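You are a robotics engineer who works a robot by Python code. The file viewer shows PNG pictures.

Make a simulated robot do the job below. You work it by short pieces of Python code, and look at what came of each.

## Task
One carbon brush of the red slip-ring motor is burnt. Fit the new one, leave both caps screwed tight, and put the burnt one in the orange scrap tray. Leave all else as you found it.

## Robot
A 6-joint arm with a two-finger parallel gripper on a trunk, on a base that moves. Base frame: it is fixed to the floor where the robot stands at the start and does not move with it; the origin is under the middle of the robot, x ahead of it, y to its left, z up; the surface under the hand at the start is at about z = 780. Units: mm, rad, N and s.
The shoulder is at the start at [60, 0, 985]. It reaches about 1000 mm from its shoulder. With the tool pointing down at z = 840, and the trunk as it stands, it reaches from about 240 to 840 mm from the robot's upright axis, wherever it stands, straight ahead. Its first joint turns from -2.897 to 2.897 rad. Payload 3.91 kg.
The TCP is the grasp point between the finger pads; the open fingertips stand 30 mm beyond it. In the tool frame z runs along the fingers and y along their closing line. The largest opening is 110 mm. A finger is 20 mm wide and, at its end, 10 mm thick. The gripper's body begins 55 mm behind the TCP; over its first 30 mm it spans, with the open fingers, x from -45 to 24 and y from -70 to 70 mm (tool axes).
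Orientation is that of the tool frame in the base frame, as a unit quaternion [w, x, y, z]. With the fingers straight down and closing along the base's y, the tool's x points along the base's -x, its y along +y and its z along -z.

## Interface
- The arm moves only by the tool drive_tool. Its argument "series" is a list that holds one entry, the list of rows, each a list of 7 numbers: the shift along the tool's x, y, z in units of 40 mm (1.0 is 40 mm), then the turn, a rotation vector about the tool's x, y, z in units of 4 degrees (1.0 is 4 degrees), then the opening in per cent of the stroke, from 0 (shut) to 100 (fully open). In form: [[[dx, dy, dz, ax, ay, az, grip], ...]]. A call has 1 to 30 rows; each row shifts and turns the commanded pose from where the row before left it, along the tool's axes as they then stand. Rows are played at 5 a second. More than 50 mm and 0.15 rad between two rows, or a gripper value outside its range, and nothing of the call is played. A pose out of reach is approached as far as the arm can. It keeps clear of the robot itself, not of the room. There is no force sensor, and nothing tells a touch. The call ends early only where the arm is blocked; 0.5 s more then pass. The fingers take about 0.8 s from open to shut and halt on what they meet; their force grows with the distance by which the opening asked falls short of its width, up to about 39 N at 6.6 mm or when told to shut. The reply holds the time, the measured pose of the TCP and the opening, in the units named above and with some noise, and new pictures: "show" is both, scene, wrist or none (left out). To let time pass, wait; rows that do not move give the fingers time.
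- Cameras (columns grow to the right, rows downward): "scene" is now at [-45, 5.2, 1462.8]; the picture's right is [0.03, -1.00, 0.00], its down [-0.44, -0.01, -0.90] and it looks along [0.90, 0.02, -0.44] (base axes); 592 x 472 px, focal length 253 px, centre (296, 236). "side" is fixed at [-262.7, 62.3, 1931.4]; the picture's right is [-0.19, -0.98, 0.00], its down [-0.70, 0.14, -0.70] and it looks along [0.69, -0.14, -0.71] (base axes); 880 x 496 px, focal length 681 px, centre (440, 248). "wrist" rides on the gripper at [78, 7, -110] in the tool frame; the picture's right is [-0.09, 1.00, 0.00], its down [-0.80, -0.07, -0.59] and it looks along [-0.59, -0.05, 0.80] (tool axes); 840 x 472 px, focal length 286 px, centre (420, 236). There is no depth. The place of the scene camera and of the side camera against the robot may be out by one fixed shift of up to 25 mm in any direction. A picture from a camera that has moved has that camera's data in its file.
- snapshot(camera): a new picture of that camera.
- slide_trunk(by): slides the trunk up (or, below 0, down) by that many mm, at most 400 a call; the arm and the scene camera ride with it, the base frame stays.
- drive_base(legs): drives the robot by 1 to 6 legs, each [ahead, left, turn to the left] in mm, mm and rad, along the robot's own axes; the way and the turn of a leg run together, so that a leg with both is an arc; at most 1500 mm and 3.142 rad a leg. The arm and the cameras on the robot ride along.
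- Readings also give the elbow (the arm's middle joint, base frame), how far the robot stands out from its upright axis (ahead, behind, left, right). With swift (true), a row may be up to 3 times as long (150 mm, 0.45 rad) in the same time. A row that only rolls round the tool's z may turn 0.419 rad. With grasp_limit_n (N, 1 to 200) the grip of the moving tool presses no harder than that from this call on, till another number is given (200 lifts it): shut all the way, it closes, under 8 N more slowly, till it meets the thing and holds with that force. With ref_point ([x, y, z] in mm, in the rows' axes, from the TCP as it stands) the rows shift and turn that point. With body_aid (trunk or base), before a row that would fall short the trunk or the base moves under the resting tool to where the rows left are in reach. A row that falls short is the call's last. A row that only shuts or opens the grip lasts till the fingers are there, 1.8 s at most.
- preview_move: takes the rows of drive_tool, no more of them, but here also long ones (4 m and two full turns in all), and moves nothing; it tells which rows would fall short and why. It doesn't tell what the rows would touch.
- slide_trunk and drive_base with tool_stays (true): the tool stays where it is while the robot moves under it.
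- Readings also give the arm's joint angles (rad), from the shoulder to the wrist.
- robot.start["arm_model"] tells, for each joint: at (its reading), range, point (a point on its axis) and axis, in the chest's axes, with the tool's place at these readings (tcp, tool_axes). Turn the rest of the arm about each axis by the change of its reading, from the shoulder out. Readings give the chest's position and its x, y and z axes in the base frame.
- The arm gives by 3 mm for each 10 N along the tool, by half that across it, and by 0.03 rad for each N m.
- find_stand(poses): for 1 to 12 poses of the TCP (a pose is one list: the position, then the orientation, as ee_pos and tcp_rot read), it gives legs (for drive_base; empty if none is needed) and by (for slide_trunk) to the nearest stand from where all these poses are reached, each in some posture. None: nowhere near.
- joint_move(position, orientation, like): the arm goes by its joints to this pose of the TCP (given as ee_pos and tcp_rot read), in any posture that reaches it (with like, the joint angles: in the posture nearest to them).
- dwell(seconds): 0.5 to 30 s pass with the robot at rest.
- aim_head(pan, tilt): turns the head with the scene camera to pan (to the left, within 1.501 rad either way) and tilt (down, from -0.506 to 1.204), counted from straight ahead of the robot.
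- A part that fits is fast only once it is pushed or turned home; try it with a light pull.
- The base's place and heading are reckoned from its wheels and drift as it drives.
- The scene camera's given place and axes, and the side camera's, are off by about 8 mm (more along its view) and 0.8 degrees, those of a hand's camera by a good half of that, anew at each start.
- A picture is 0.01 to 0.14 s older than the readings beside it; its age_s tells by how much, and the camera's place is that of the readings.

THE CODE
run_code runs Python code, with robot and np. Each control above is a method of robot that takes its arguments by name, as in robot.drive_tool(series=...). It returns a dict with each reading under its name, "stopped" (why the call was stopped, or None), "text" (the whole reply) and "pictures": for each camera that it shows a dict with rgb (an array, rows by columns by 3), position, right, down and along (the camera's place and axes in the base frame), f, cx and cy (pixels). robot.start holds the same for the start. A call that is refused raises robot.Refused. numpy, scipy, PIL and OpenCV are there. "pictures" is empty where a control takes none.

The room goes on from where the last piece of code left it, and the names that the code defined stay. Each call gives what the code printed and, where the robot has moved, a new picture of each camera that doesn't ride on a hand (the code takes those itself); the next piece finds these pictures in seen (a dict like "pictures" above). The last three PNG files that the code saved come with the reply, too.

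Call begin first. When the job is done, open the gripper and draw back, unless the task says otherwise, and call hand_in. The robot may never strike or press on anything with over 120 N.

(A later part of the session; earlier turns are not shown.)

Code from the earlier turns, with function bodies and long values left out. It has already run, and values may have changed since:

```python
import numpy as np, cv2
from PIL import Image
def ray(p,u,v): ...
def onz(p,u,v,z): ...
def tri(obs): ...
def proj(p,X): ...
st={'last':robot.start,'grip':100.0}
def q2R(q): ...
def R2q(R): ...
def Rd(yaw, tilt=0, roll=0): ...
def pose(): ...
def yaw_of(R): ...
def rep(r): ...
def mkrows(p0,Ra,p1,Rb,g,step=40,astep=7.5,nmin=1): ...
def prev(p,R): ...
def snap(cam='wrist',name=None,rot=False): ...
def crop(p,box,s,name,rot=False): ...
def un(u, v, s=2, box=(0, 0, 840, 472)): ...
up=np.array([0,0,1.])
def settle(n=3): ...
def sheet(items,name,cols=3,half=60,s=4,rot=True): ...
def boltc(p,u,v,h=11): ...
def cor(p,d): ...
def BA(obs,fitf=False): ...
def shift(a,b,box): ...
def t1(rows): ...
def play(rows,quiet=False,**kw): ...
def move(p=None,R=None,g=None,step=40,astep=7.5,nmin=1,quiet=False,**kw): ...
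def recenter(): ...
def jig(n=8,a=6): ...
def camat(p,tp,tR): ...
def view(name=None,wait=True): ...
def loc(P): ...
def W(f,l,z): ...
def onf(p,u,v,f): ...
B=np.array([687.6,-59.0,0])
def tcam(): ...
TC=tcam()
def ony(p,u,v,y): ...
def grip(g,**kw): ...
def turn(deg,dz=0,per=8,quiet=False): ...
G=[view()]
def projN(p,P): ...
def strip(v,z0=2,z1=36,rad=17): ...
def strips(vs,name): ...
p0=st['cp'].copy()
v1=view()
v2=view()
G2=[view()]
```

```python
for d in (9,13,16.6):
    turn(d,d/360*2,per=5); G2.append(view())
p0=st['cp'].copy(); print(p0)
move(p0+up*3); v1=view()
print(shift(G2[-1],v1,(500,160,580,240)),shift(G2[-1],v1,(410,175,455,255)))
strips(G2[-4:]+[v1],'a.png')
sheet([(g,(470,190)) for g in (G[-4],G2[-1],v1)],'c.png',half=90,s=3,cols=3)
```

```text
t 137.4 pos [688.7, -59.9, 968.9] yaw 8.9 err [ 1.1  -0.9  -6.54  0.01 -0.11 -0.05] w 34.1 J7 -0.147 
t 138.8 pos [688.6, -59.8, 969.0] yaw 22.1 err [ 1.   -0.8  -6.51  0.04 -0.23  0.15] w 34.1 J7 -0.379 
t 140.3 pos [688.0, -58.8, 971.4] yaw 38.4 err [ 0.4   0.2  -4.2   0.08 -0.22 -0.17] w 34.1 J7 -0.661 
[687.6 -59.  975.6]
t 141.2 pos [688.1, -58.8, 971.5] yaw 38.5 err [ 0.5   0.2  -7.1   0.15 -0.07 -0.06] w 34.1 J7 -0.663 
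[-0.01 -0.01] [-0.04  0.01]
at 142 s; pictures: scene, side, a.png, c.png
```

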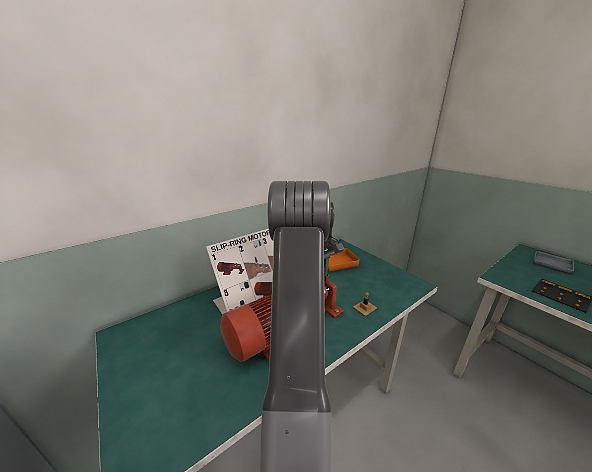

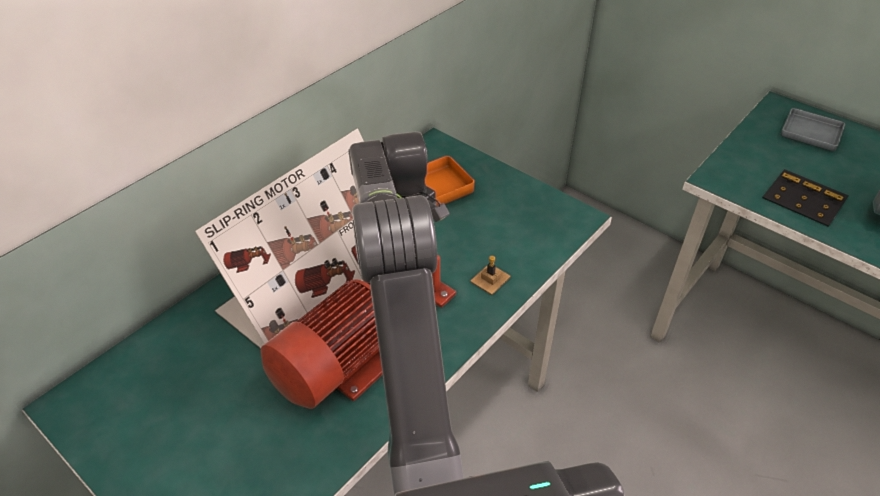

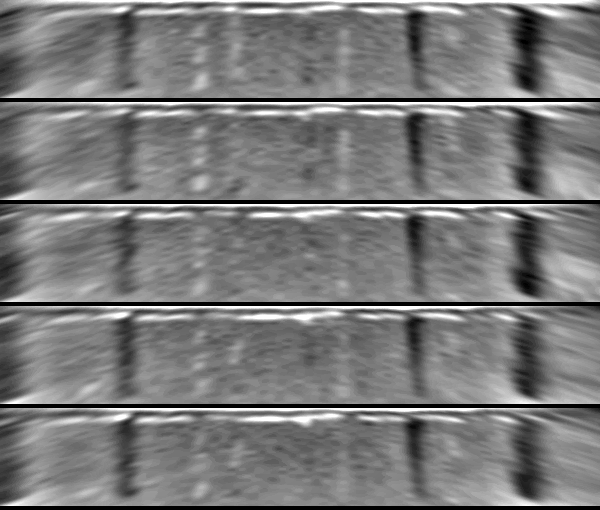

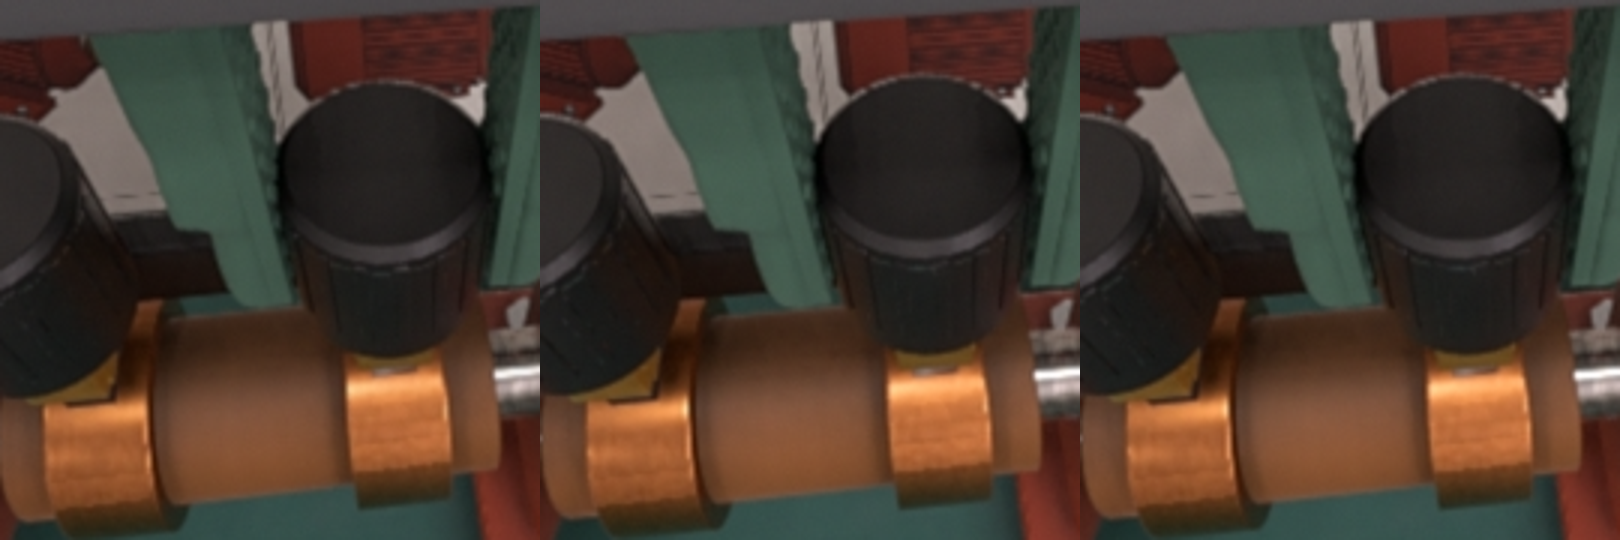

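```python
move(B+up*976.5)
for d in (15,15,15,15,15,15,15,16):
    turn(d,d/360*2,per=5); G2.append(view())
    if st['log'][-1][2]>-2.3: break
p0=st['cp'].copy(); print(p0)
move(p0+up*2); v1=view()
sheet([(g,(440,190)) for g in (G[-1],G2[-1],v1)],'c.png',half=90,s=3,cols=3)
```

```text
t 142.1 pos [688.0, -58.8, 971.5] yaw 38.5 err [ 0.4   0.2  -5.    0.18 -0.18 -0.06] w 34.1 J7 -0.663 
t 143.0 pos [687.9, -58.7, 971.5] yaw 53.5 err [ 0.3   0.3  -5.08  0.21 -0.15 -0.11] w 34.1 J7 -0.923 
t 144.4 pos [687.7, -58.6, 971.6] yaw 68.2 err [ 0.1   0.4  -5.07  0.25  0.03 -0.36] w 34.1 J7 -1.185 
t 145.9 pos [687.6, -58.6, 971.7] yaw 83.7 err [ 0.    0.4  -5.05  0.16 -0.01  0.08] w 34.1 J7 -1.45 
t 147.4 pos [687.5, -57.9, 971.0] yaw 98.6 err [-0.1   1.1  -5.83  0.17 -0.15 -0.  ] w 34.1 J7 -1.712 
t 148.9 pos [687.4, -58.0, 971.1] yaw 113.7 err [-0.2   1.   -5.82  0.32  0.07  0.07] w 34.1 J7 -1.976 
t 150.3 pos [687.2, -58.1, 971.1] yaw 128.6 err [-0.4   0.9  -5.9   0.2   0.16 -0.04] w 34.1 J7 -2.236 
t 151.7 pos [687.1, -58.2, 971.2] yaw 143.6 err [-0.5   0.8  -5.88  0.29  0.15  0.04] w 34.1 J7 -2.499 
t 153.3 pos [687.0, -58.4, 971.3] yaw 159.4 err [-0.6   0.6  -5.87  0.04  0.23 -0.22] w 34.1 J7 -2.773 
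[687.6  -59.   977.17]
t 154.1 pos [687.0, -58.4, 971.3] yaw 159.5 err [-0.6   0.6  -7.87  0.04  0.23 -0.11] w 34.1 J7 -2.775
at 155 s; pictures: scene, side, c.png
```

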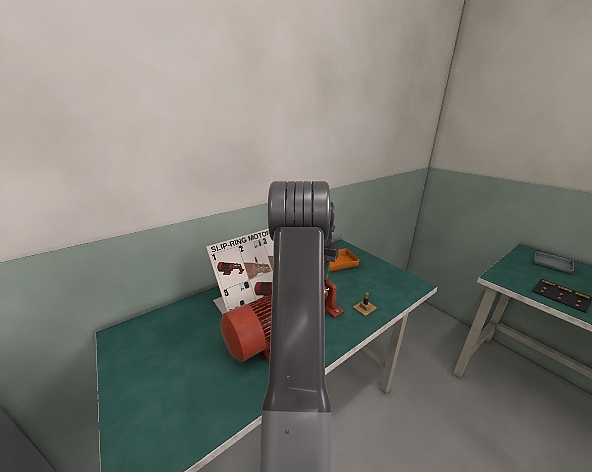

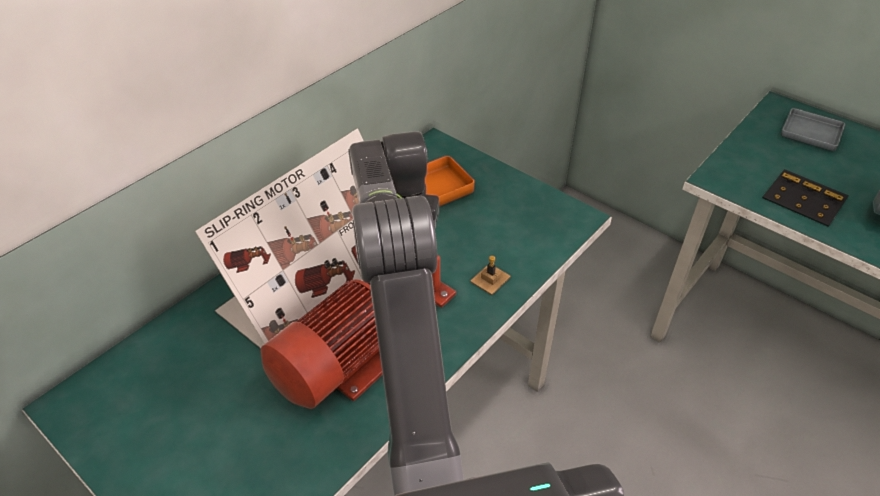

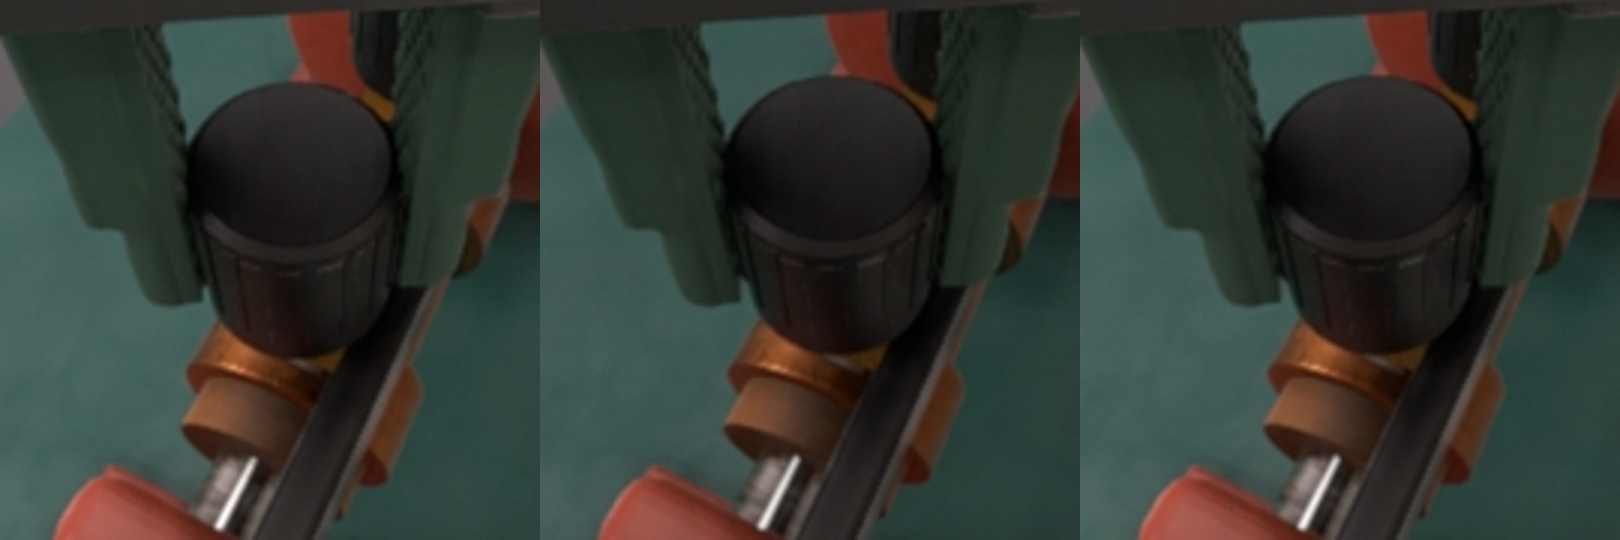

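```python
move(B+up*973.5)
grip(38)
move(B+up*974.3)
turn(-319.6,per=16)
grip(0)
G3=[view()]
move(B+up*977.5)
tot=0
for d in [25]*12+[20]:
    turn(d,d/360*2,per=5); G3.append(view()); tot+=d
    if st['log'][-1][2]>-2.3: break
print(tot,st['cp'])
strips(G3[-8:],'a.png')
```

```text
t 155.2 pos [687.0, -58.4, 971.3] yaw 159.5 err [-0.6   0.6  -2.2   0.13  0.09 -0.11] w 34.1 J7 -2.777 
t 156.2 pos [686.8, -59.4, 969.1] yaw 159.5 err [-0.8  -0.4  -4.4   0.15  0.21 -0.11] w 41.7 J7 -2.777 
t 156.9 pos [686.7, -61.7, 969.4] yaw 159.5 err [-0.9  -2.7  -4.9   0.15  0.21 -0.11] w 41.7 J7 -2.777 
t 161.3 pos [687.7, -59.6, 969.2] yaw -160.1 err [ 0.1  -0.6  -5.1   0.13 -0.09 -0.08] w 41.7 J7 2.8 
t 162.4 pos [687.9, -58.4, 971.1] yaw -160.1 err [ 0.3   0.6  -3.2   0.23  0.04 -0.08] w 34.1 J7 2.801 
t 163.4 pos [687.9, -58.4, 971.1] yaw -160.1 err [ 0.3   0.6  -6.4   0.23  0.04 -0.08] w 34.1 J7 2.801 
t 164.7 pos [688.0, -58.6, 971.2] yaw -135.1 err [ 0.4   0.4  -6.44  0.32  0.13 -0.08] w 34.1 J7 2.367 
t 166.6 pos [688.2, -58.7, 971.4] yaw -110.1 err [ 0.6   0.3  -6.38  0.19  0.13 -0.11] w 34.1 J7 1.929 
t 168.5 pos [688.4, -58.7, 971.5] yaw -85.2 err [ 0.8   0.3  -6.42  0.15  0.33 -0.22] w 34.1 J7 1.494 
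t 170.4 pos [687.2, -58.8, 970.9] yaw -60.0 err [-0.4   0.2  -7.16  0.16  0.04 -0.  ] w 34.1 J7 1.054 
t 172.2 pos [687.3, -58.7, 971.0] yaw -35.0 err [-0.3   0.3  -7.19  0.14  0.07 -0.02] w 34.1 J7 0.62 
t 174.0 pos [687.4, -58.4, 971.2] yaw -9.9 err [-0.2   0.6  -7.13  0.01  0.11  0.13] w 34.1 J7 0.183 
t 175.8 pos [687.2, -59.0, 970.6] yaw 14.9 err [-0.4   0.   -7.87 -0.13  0.1  -0.07] w 34.1 J7 -0.25 
t 177.6 pos [687.1, -58.8, 970.8] yaw 40.1 err [-0.5   0.2  -7.81 -0.04  0.11  0.13] w 34.1 J7 -0.689 
t 179.4 pos [686.9, -58.7, 970.9] yaw 65.3 err [-0.7   0.3  -7.85 -0.25 -0.03  0.25] w 34.1 J7 -1.126 
t 181.2 pos [686.8, -58.6, 971.0] yaw 90.0 err [-0.8   0.4  -7.89 -0.08 -0.08  0.  ] w 34.1 J7 -1.559 
t 183.0 pos [688.2, -57.5, 970.9] yaw 115.2 err [ 0.6   1.5  -8.13 -0.1   0.06  0.16] w 34.1 J7 -1.998 
t 184.8 pos [688.0, -57.6, 971.0] yaw 139.9 err [ 0.4   1.4  -8.17 -0.04 -0.11 -0.09] w 34.1 J7 -2.433 
t 186.5 pos [687.9, -57.8, 971.1] yaw 159.9 err [ 0.3   1.2  -8.18  0.11 -0.02 -0.15] w 34.1 J7 -2.782 
320 [687.6  -59.   979.28]
at 187 s; pictures: scene, side, a.png
```

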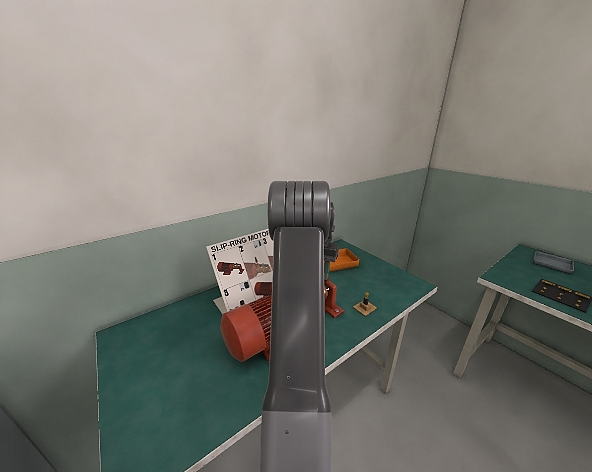

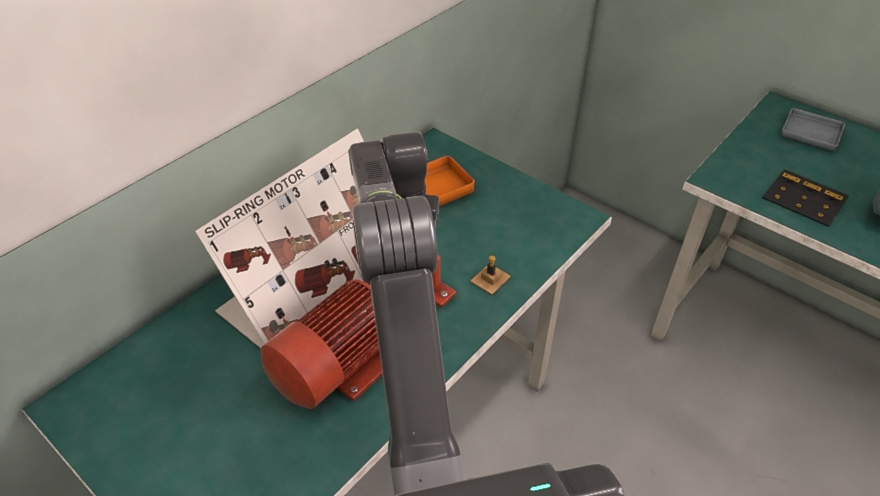

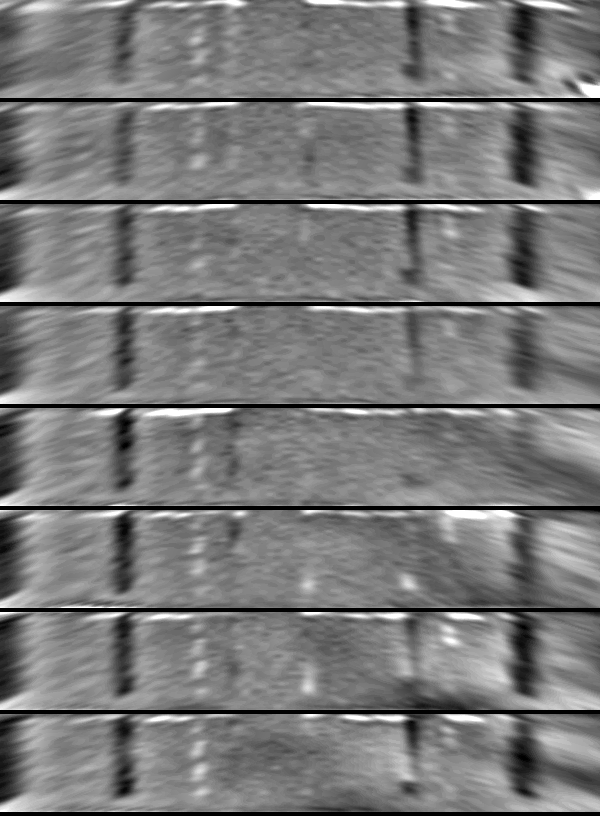

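```python
st['cp'][2]=971.1
r=move(st['cp']+up*4,nmin=2); print(r['text']); v1=view()
print(shift(G3[-1],v1,(390,100,470,160)),shift(G3[-1],v1,(410,175,455,255)))
sheet([(g,(440,190)) for g in (G[-1],G2[-1],G3[-1],v1)],'c.png',half=90,s=4,cols=2)
```

```text
t 187.6 pos [688.0, -57.8, 971.1] yaw 160.0 err [ 0.4   1.2  -4.   -0.    0.   -0.04] w 34.1 J7 -2.784 
time: 187.6
ee_pos: [688.0, -57.8, 971.1]
tcp_rot: [0.0, 0.985, -0.174, 0.0]
gripper_width: 34.1
joint angles: [-0.009, 0.834, 0.0, 0.972, 0.0, 1.333, -2.784]
elbow: [344.6, 0.7, 1311.7]
joints allow a turn about the tool's z of: [5.76, -0.175]
trunk travel left (down, up): [-400.0, 140.0]
robot x, y, heading: [-2.3, -1.8, 0.001]
stands out: [785.0, 280.0, 280.0, 280.0]
chest position: [2.8, -0.0, 985.7]
chest axes: [[1.0, 0.0, -0.0027], [0.0, 1.0, -0.0002], [0.0027, 0.0002, 1.0]]
head pan, tilt: [0.028, 0.45]
[-0.06 -0.05] [-0.02  0.06]
at 188 s; pictures: scene, side, c.png
```

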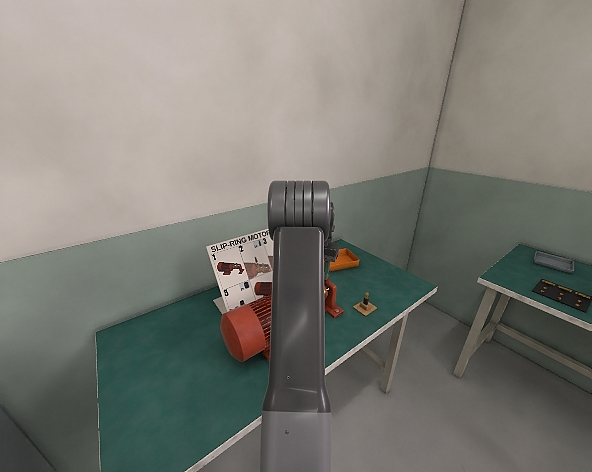

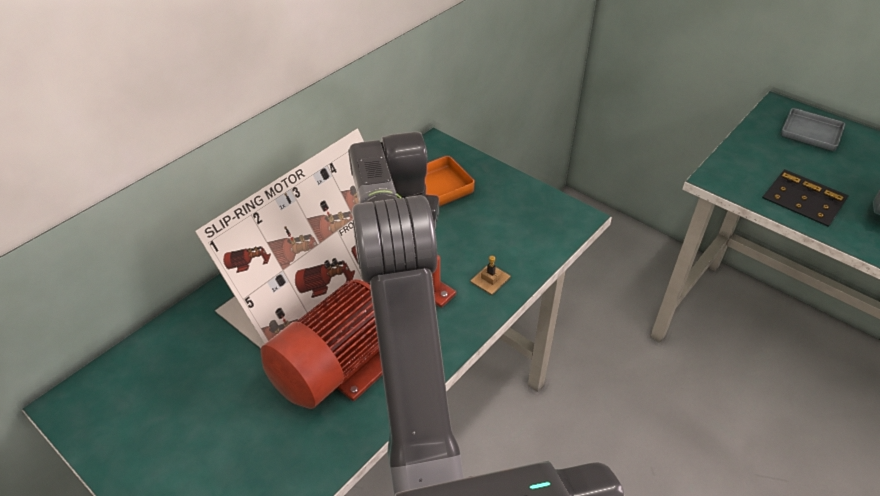

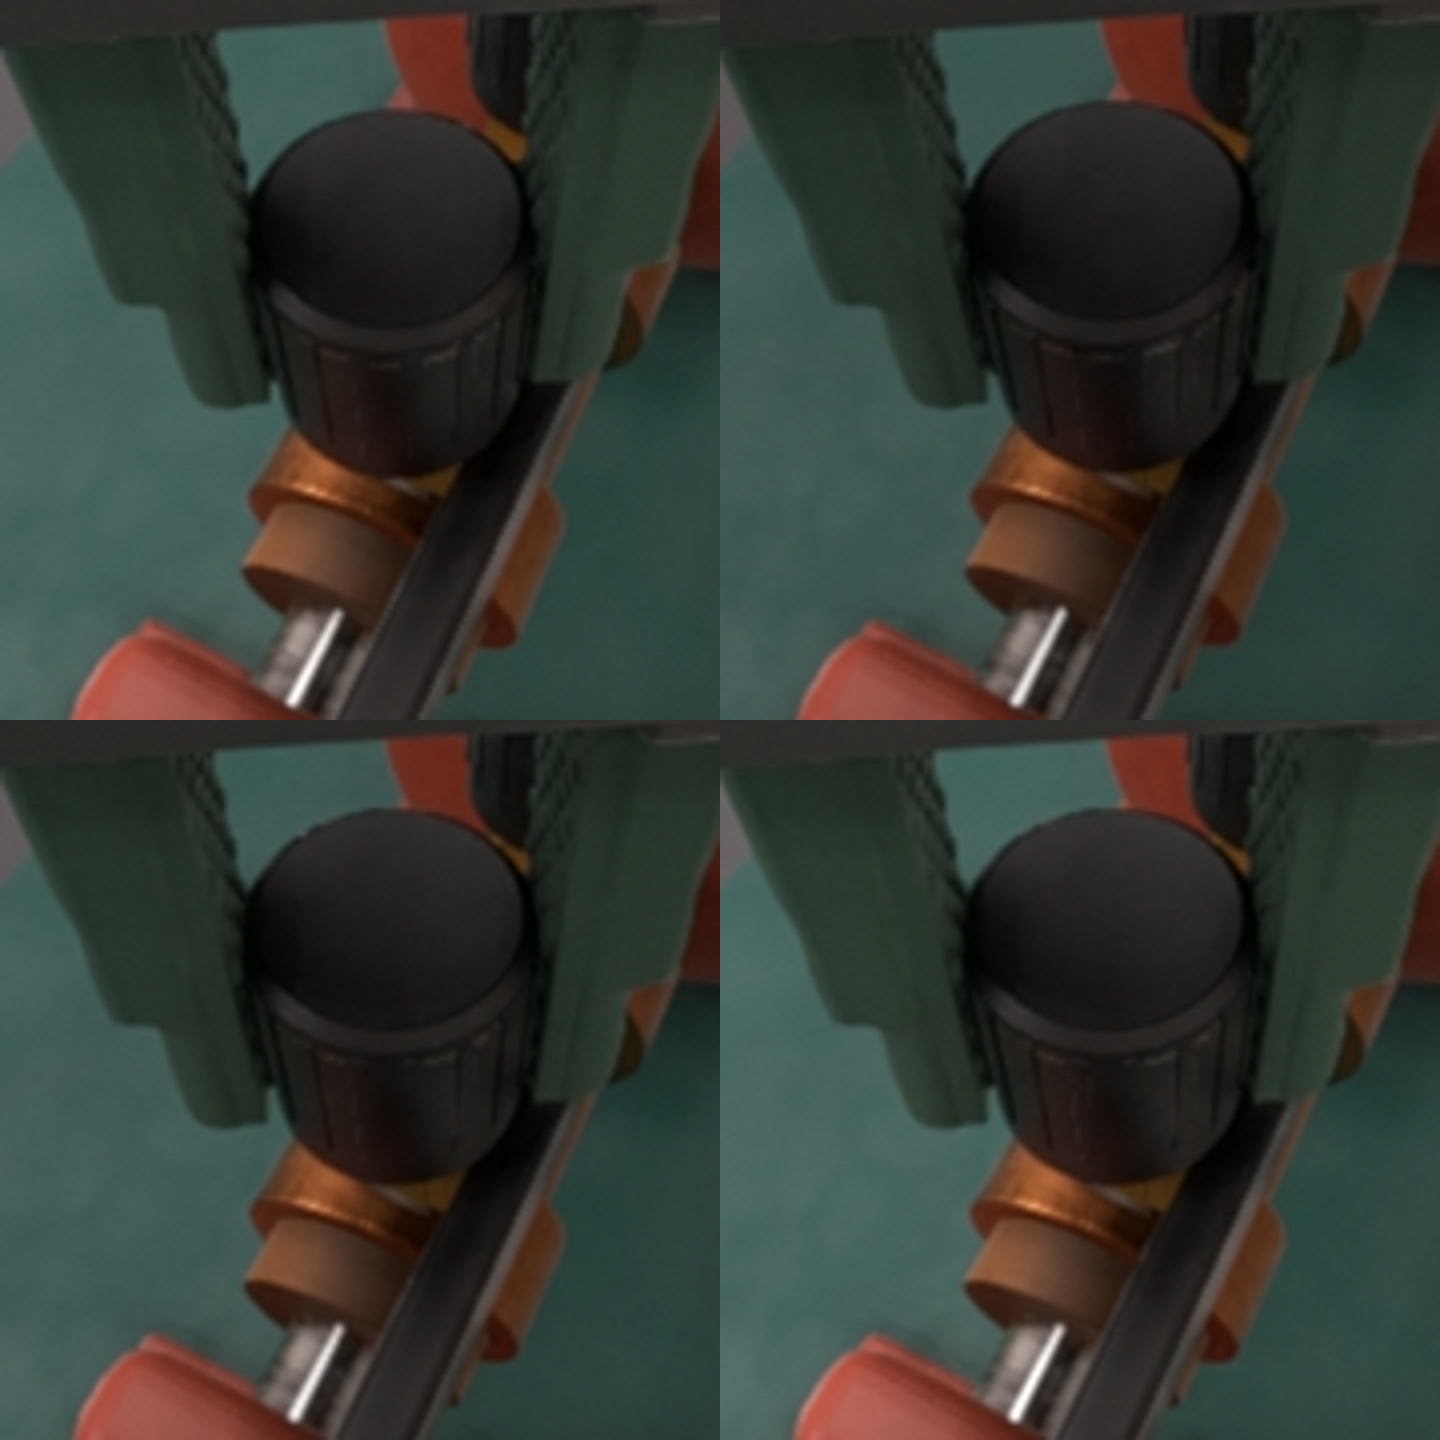

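```python
st['cp'][2]-=3.0; play([[0,0,3/40,0,0,0,0]]); 
grip(38); print(st['cp'])
st['log']=[]; turn(-160,per=16); turn(-160,per=16); recenter()
move(B+up*975,Rd(-160)); grip(0)
G4=[view()]; tot=0
z0=st['last']['ee_pos'][2]
for d in [40]*8:
    turn(d,d/360*2,per=5,quiet=True); tot+=d
    za=st['last']['ee_pos'][2]
    r=play([[0,0,-3/40,0,0,0,0],[0,0,0,0,0,0,0]],True); zb=r['ee_pos'][2]
    print(tot,za,zb)
    if zb-za>1.8: break
    play([[0,0,3/40,0,0,0,0]],True); print('   back',st['last']['ee_pos'][2])
G4.append(view())
sheet([(g,(440,190)) for g in G4],'c.png',half=90,s=4,cols=2)
```

```text
t 188.5 pos [687.9, -57.8, 971.1] yaw 160.0 err [ 0.3   1.2   2.    0.11 -0.02 -0.04] w 34.1 J7 -2.784 
t 189.5 pos [687.4, -60.3, 973.7] yaw 160.0 err [-0.2  -1.3   4.6  -0.    0.   -0.04] w 42.0 J7 -2.786 
[687.6 -59.  969.1]
t 191.9 pos [687.2, -59.2, 973.9] yaw -0.1 err [-0.4  -0.2   4.8   0.    0.11 -0.11] w 42.0 J7 0.014 
t 194.3 pos [687.0, -59.8, 973.1] yaw -160.2 err [-0.6  -0.8   4.    0.3   0.29 -0.19] w 42.0 J7 2.801 
recenter 2 [-0.5  -0.5   4.4   0.15  0.2  -0.15] sd [0.1  0.3  0.4  0.15 0.09 0.04]
t 194.8 pos [687.9, -58.3, 974.8] yaw -160.1 err [ 0.3   0.7  -0.2   0.15 -0.21 -0.08] w 42.0 J7 2.803 
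t 195.8 pos [688.0, -58.0, 975.1] yaw -160.1 err [ 0.4   1.    0.1  -0.21 -0.15 -0.08] w 33.6 J7 2.806 
40 975.3 975.3
   back 975.3
80 975.9 975.9
   back 975.9
120 976.1 976.2
   back 976.1
160 976.2 979.5
at 209 s; pictures: scene, side, c.png
```

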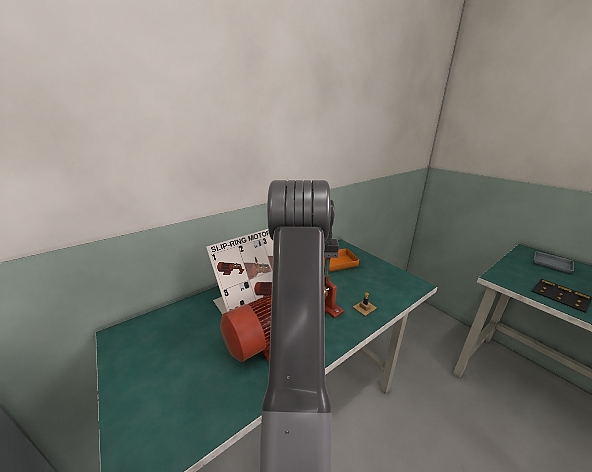

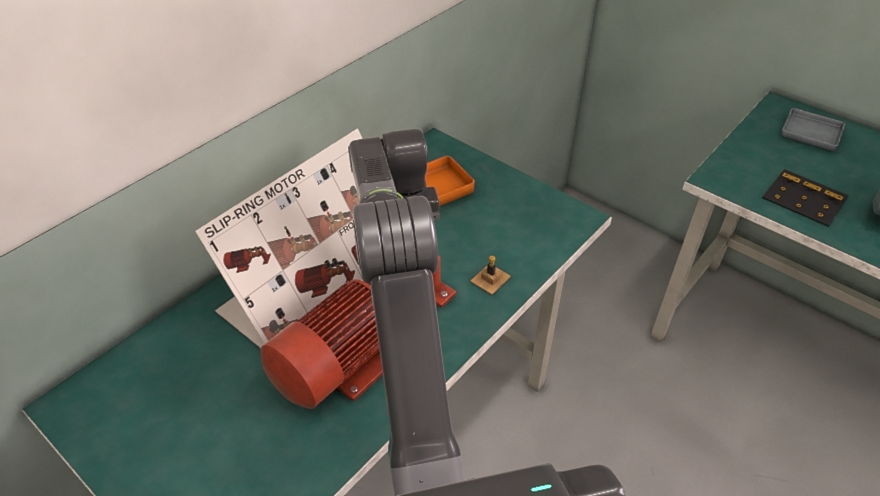

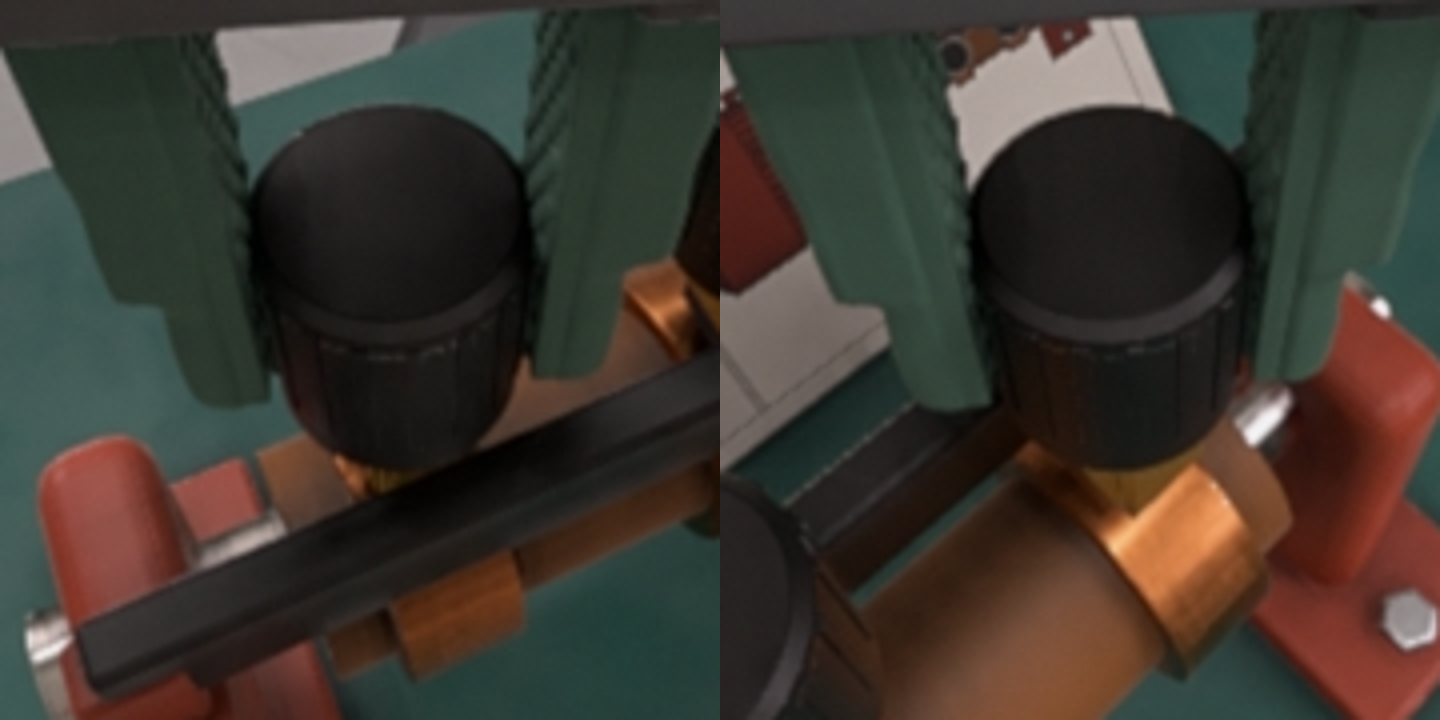

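```python
vfree=G4[-1]
move(B+up*1030,step=8)
move(B+up*1035,Rd(38.6))
v=view(); crop(v,(280,60,600,300),4,'a.png',True)
CP=W(-125,0,0)
move(CP+up*1035); vt=view(); crop(vt,(0,0,840,472),2,'w.png',True)
move(CP+up*850,step=25)
v=view(); crop(v,(0,0,840,472),2,'b.png',True)
```

```text
t 211.0 pos [687.8, -59.4, 1029.8] yaw 0.0 err [ 0.2  -0.4  -0.2   0.11 -0.34  0.  ] w 33.3 J7 0.009 
t 212.7 pos [686.4, -59.4, 1034.5] yaw 38.8 err [-1.2  -0.4  -0.5  -0.14 -0.29  0.19] w 33.3 J7 -0.667 
t 214.4 pos [590.0, -138.1, 1033.6] yaw 38.6 err [ 0.09 -1.12 -1.4  -0.14 -0.29  0.04] w 33.3 J7 -0.808 
t 216.9 pos [591.0, -137.6, 849.7] yaw 38.6 err [ 1.09 -0.62 -0.3  -0.14 -0.29  0.04] w 33.3 J7 -0.806
at 217 s; pictures: scene, side, a.png, w.png, b.png
```

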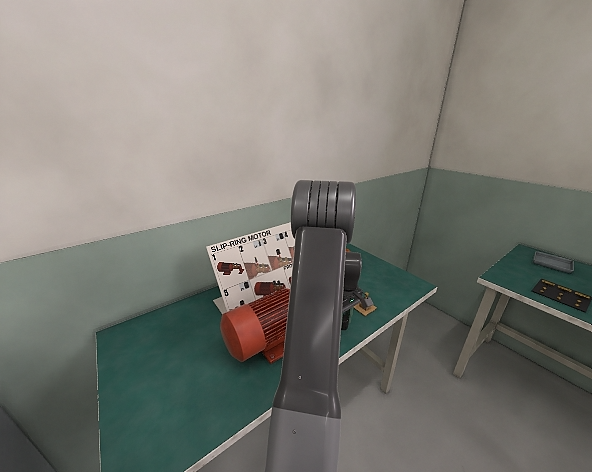

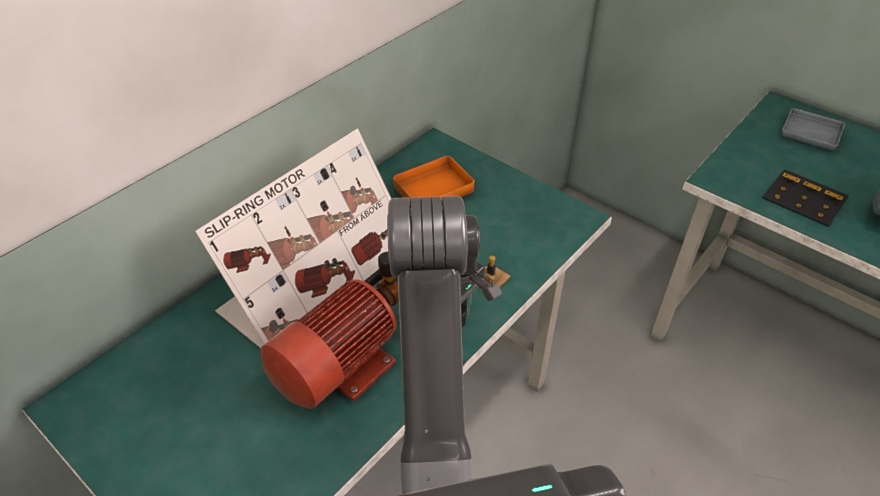

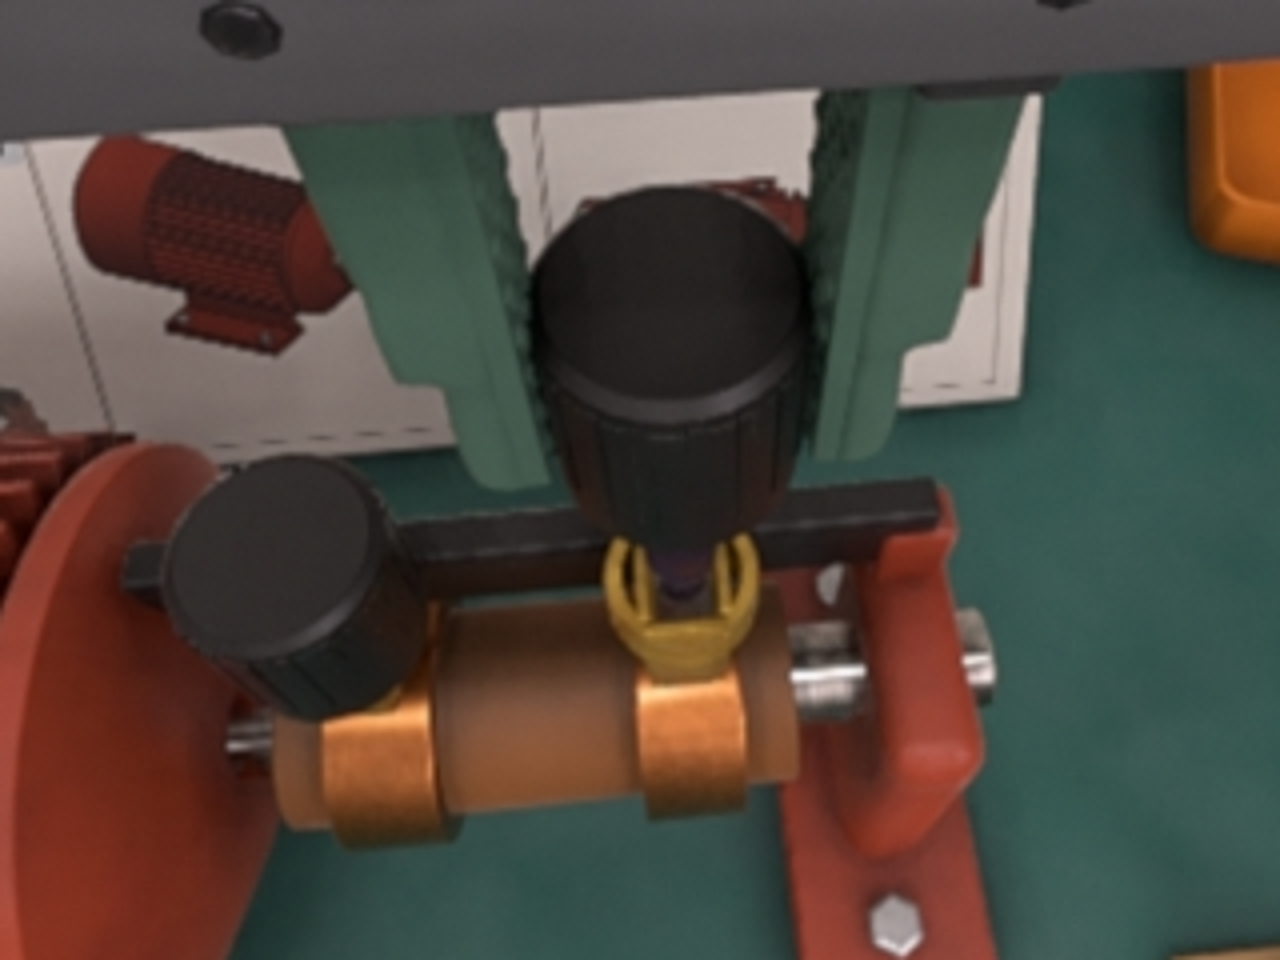

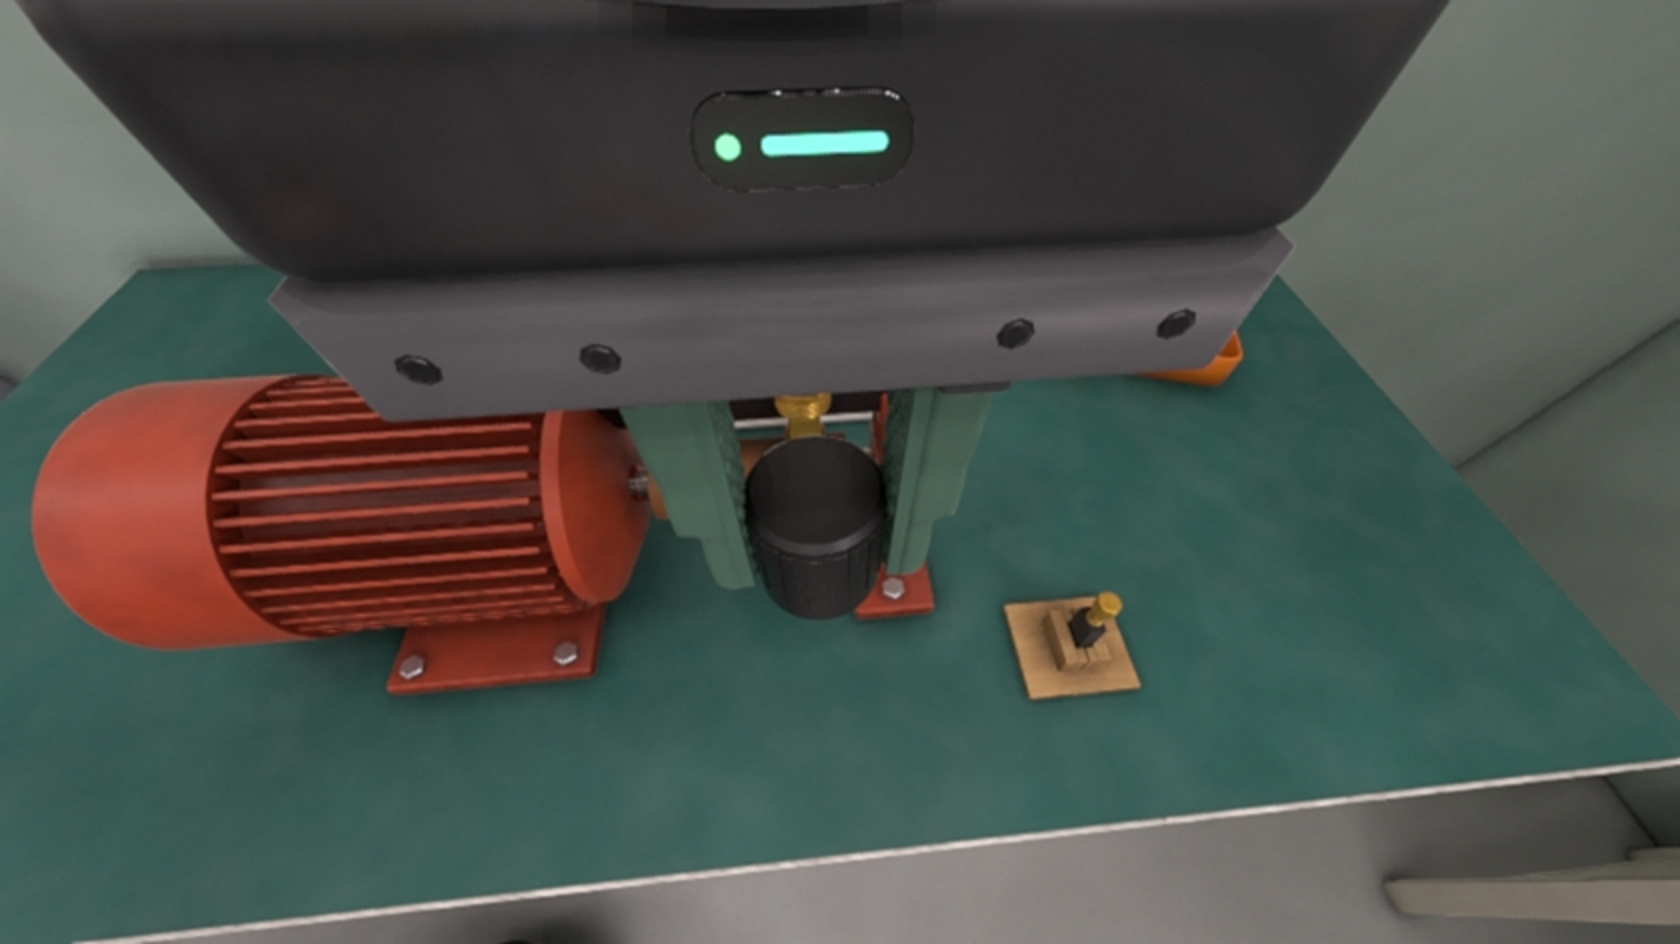

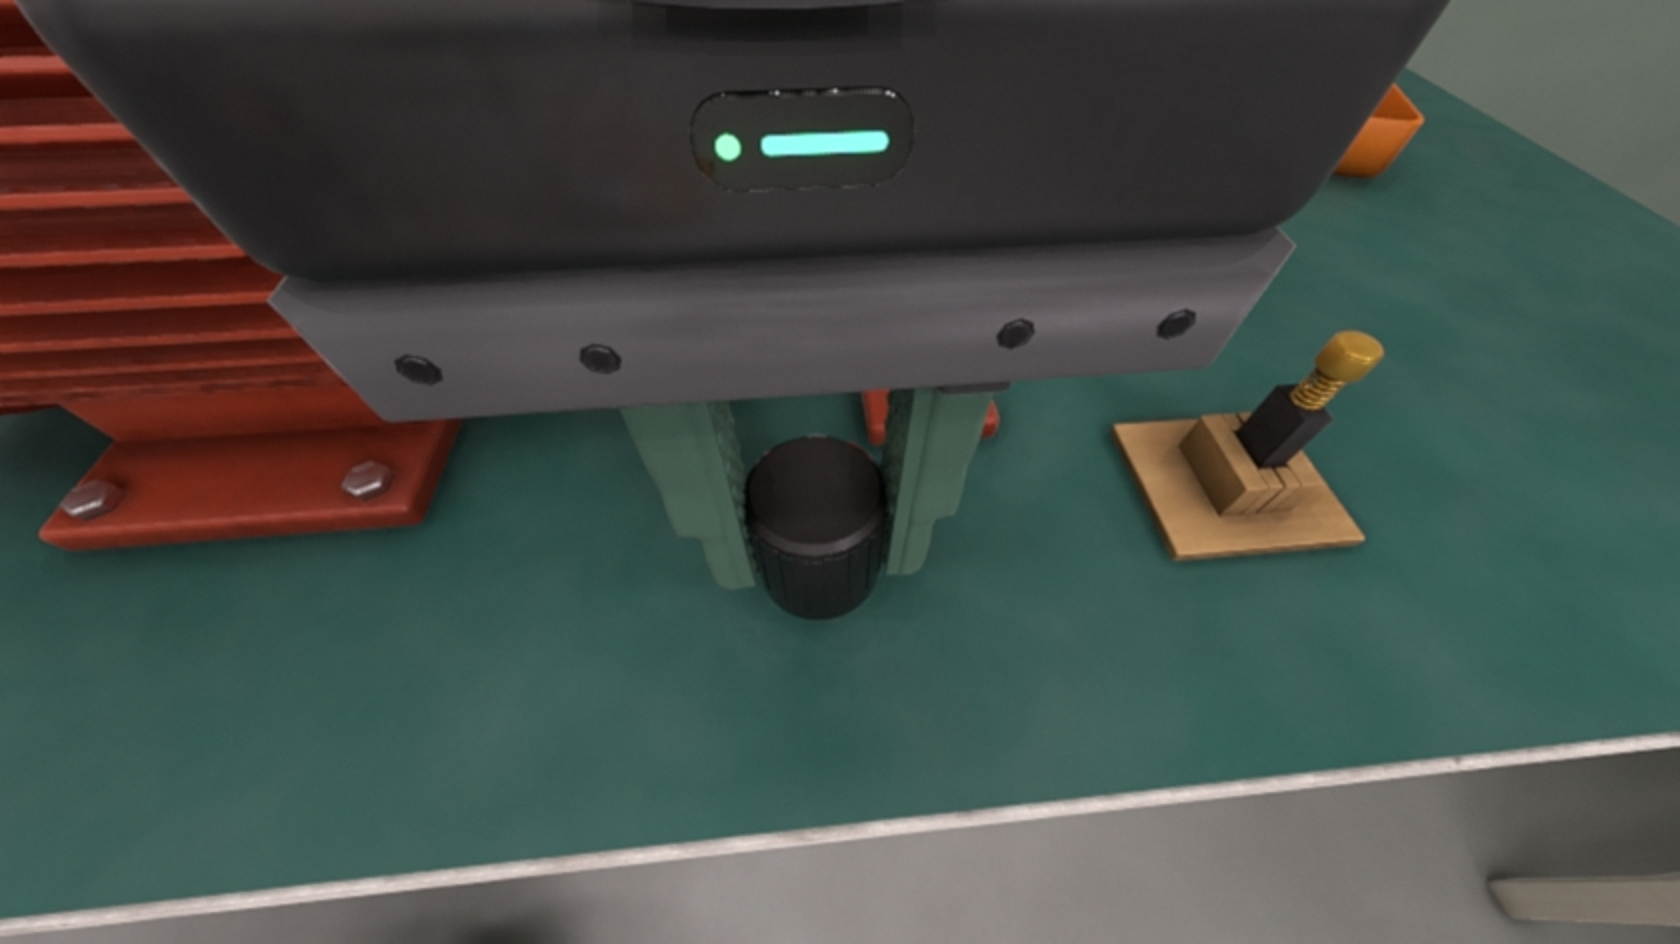

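```python
vs1=v
move(CP+up*826,step=10); a=view()
for i in range(8):
    move(st['cp']-up*1.5,quiet=True); b=view()
    s=shift(a,b,(150,190,290,270)); print(st['cp'][2],st['last']['ee_pos'],s); a=b
    if np.linalg.norm(s)<0.35 and i>0: break
```

```text
t 218.3 pos [591.8, -138.5, 825.6] yaw 38.6 err [ 1.89 -1.52 -0.4  -0.14 -0.29  0.04] w 33.3 J7 -0.808 
824.499999999998 [591.0, -137.2, 825.1] [-2.87  1.33]
822.9999999999978 [589.9, -137.7, 820.6] [-1.16  2.07]
821.4999999999977 [591.4, -137.7, 820.2] [-1.31  0.89]
819.9999999999976 [589.8, -137.1, 819.5] [-1.82  0.36]
818.4999999999975 [590.2, -138.7, 818.2] [0.56 1.01]
816.9999999999974 [590.2, -138.6, 818.2] [-0.12 -0.17]
at 225 s; pictures: scene, side
```

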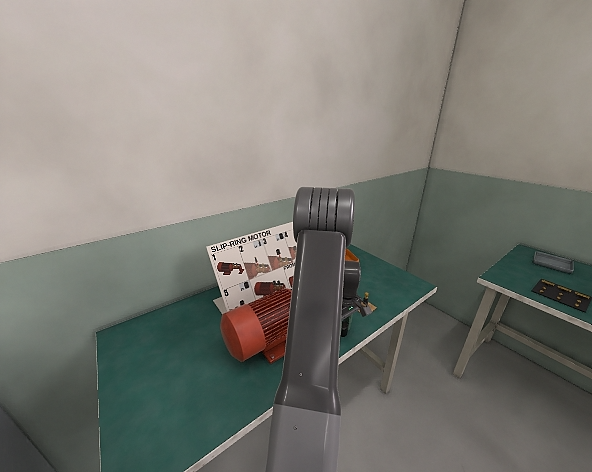

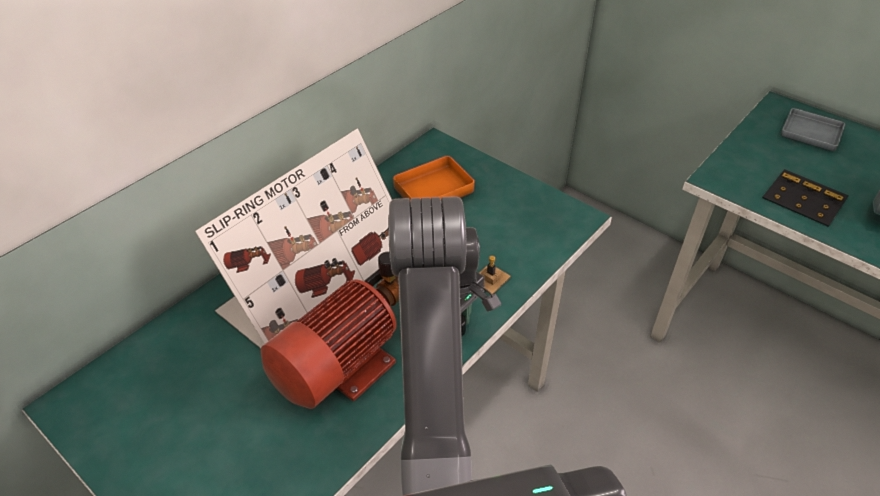

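```python
move(st['cp']+up*1.2,quiet=True)
grip(50); vcap=view(); CPz=st['cp'].copy()
move(CP+up*880,step=15); v=view(); crop(v,(280,60,600,300),3,'a.png',True)
move(CP+up*1020); st['log']=[]
move(B+up*1020); jig(8); recenter()
H=[]
for yw in (38.6,-51.4,-141.4,128.6):
    move(B+up*1005,Rd(yw),astep=8.2); H.append(view())
sheet([(h,proj(h,B+up*945)) for h in H],'b.png',half=40,s=9,cols=2)
```

```text
t 226.1 pos [590.7, -137.7, 816.7] yaw 38.8 err [ 0.79 -0.72 -1.5   0.04 -0.11  0.19] w 55.5 J7 -0.81 
t 228.1 pos [590.1, -138.6, 880.1] yaw 38.8 err [ 0.19 -1.62  0.1   0.04 -0.11  0.19] w 55.5 J7 -0.812 
t 229.8 pos [589.5, -137.5, 1017.9] yaw 38.8 err [-0.41 -0.52 -2.1   0.04 -0.11  0.19] w 55.5 J7 -0.812 
t 231.1 pos [688.2, -59.1, 1019.6] yaw 38.8 err [ 0.6  -0.1  -0.4   0.04 -0.11  0.19] w 55.5 J7 -0.665 
recenter 9 [ 1.   -0.63 -0.44  0.03 -0.11  0.19] sd [0.47 0.37 0.33 0.03 0.01 0.  ]
t 239.3 pos [686.2, -58.6, 1004.8] yaw 38.8 err [-1.4   0.4  -0.2   0.04 -0.11  0.19] w 55.5 J7 -0.665 
t 242.3 pos [688.2, -57.9, 1004.5] yaw -51.6 err [ 0.6   1.1  -0.5  -0.31 -0.11 -0.19] w 55.5 J7 0.911 
t 245.4 pos [686.4, -59.2, 1004.9] yaw -141.5 err [-1.2  -0.2  -0.1   0.18 -0.18 -0.06] w 55.5 J7 2.477 
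t 247.2 pos [687.2, -61.4, 1006.7] yaw -172.2 err [-0.4  -2.4   1.7   0.05  0.11 59.2 ] w 55.5 J7 3.012
at 248 s; pictures: scene, side, a.png, b.png
```

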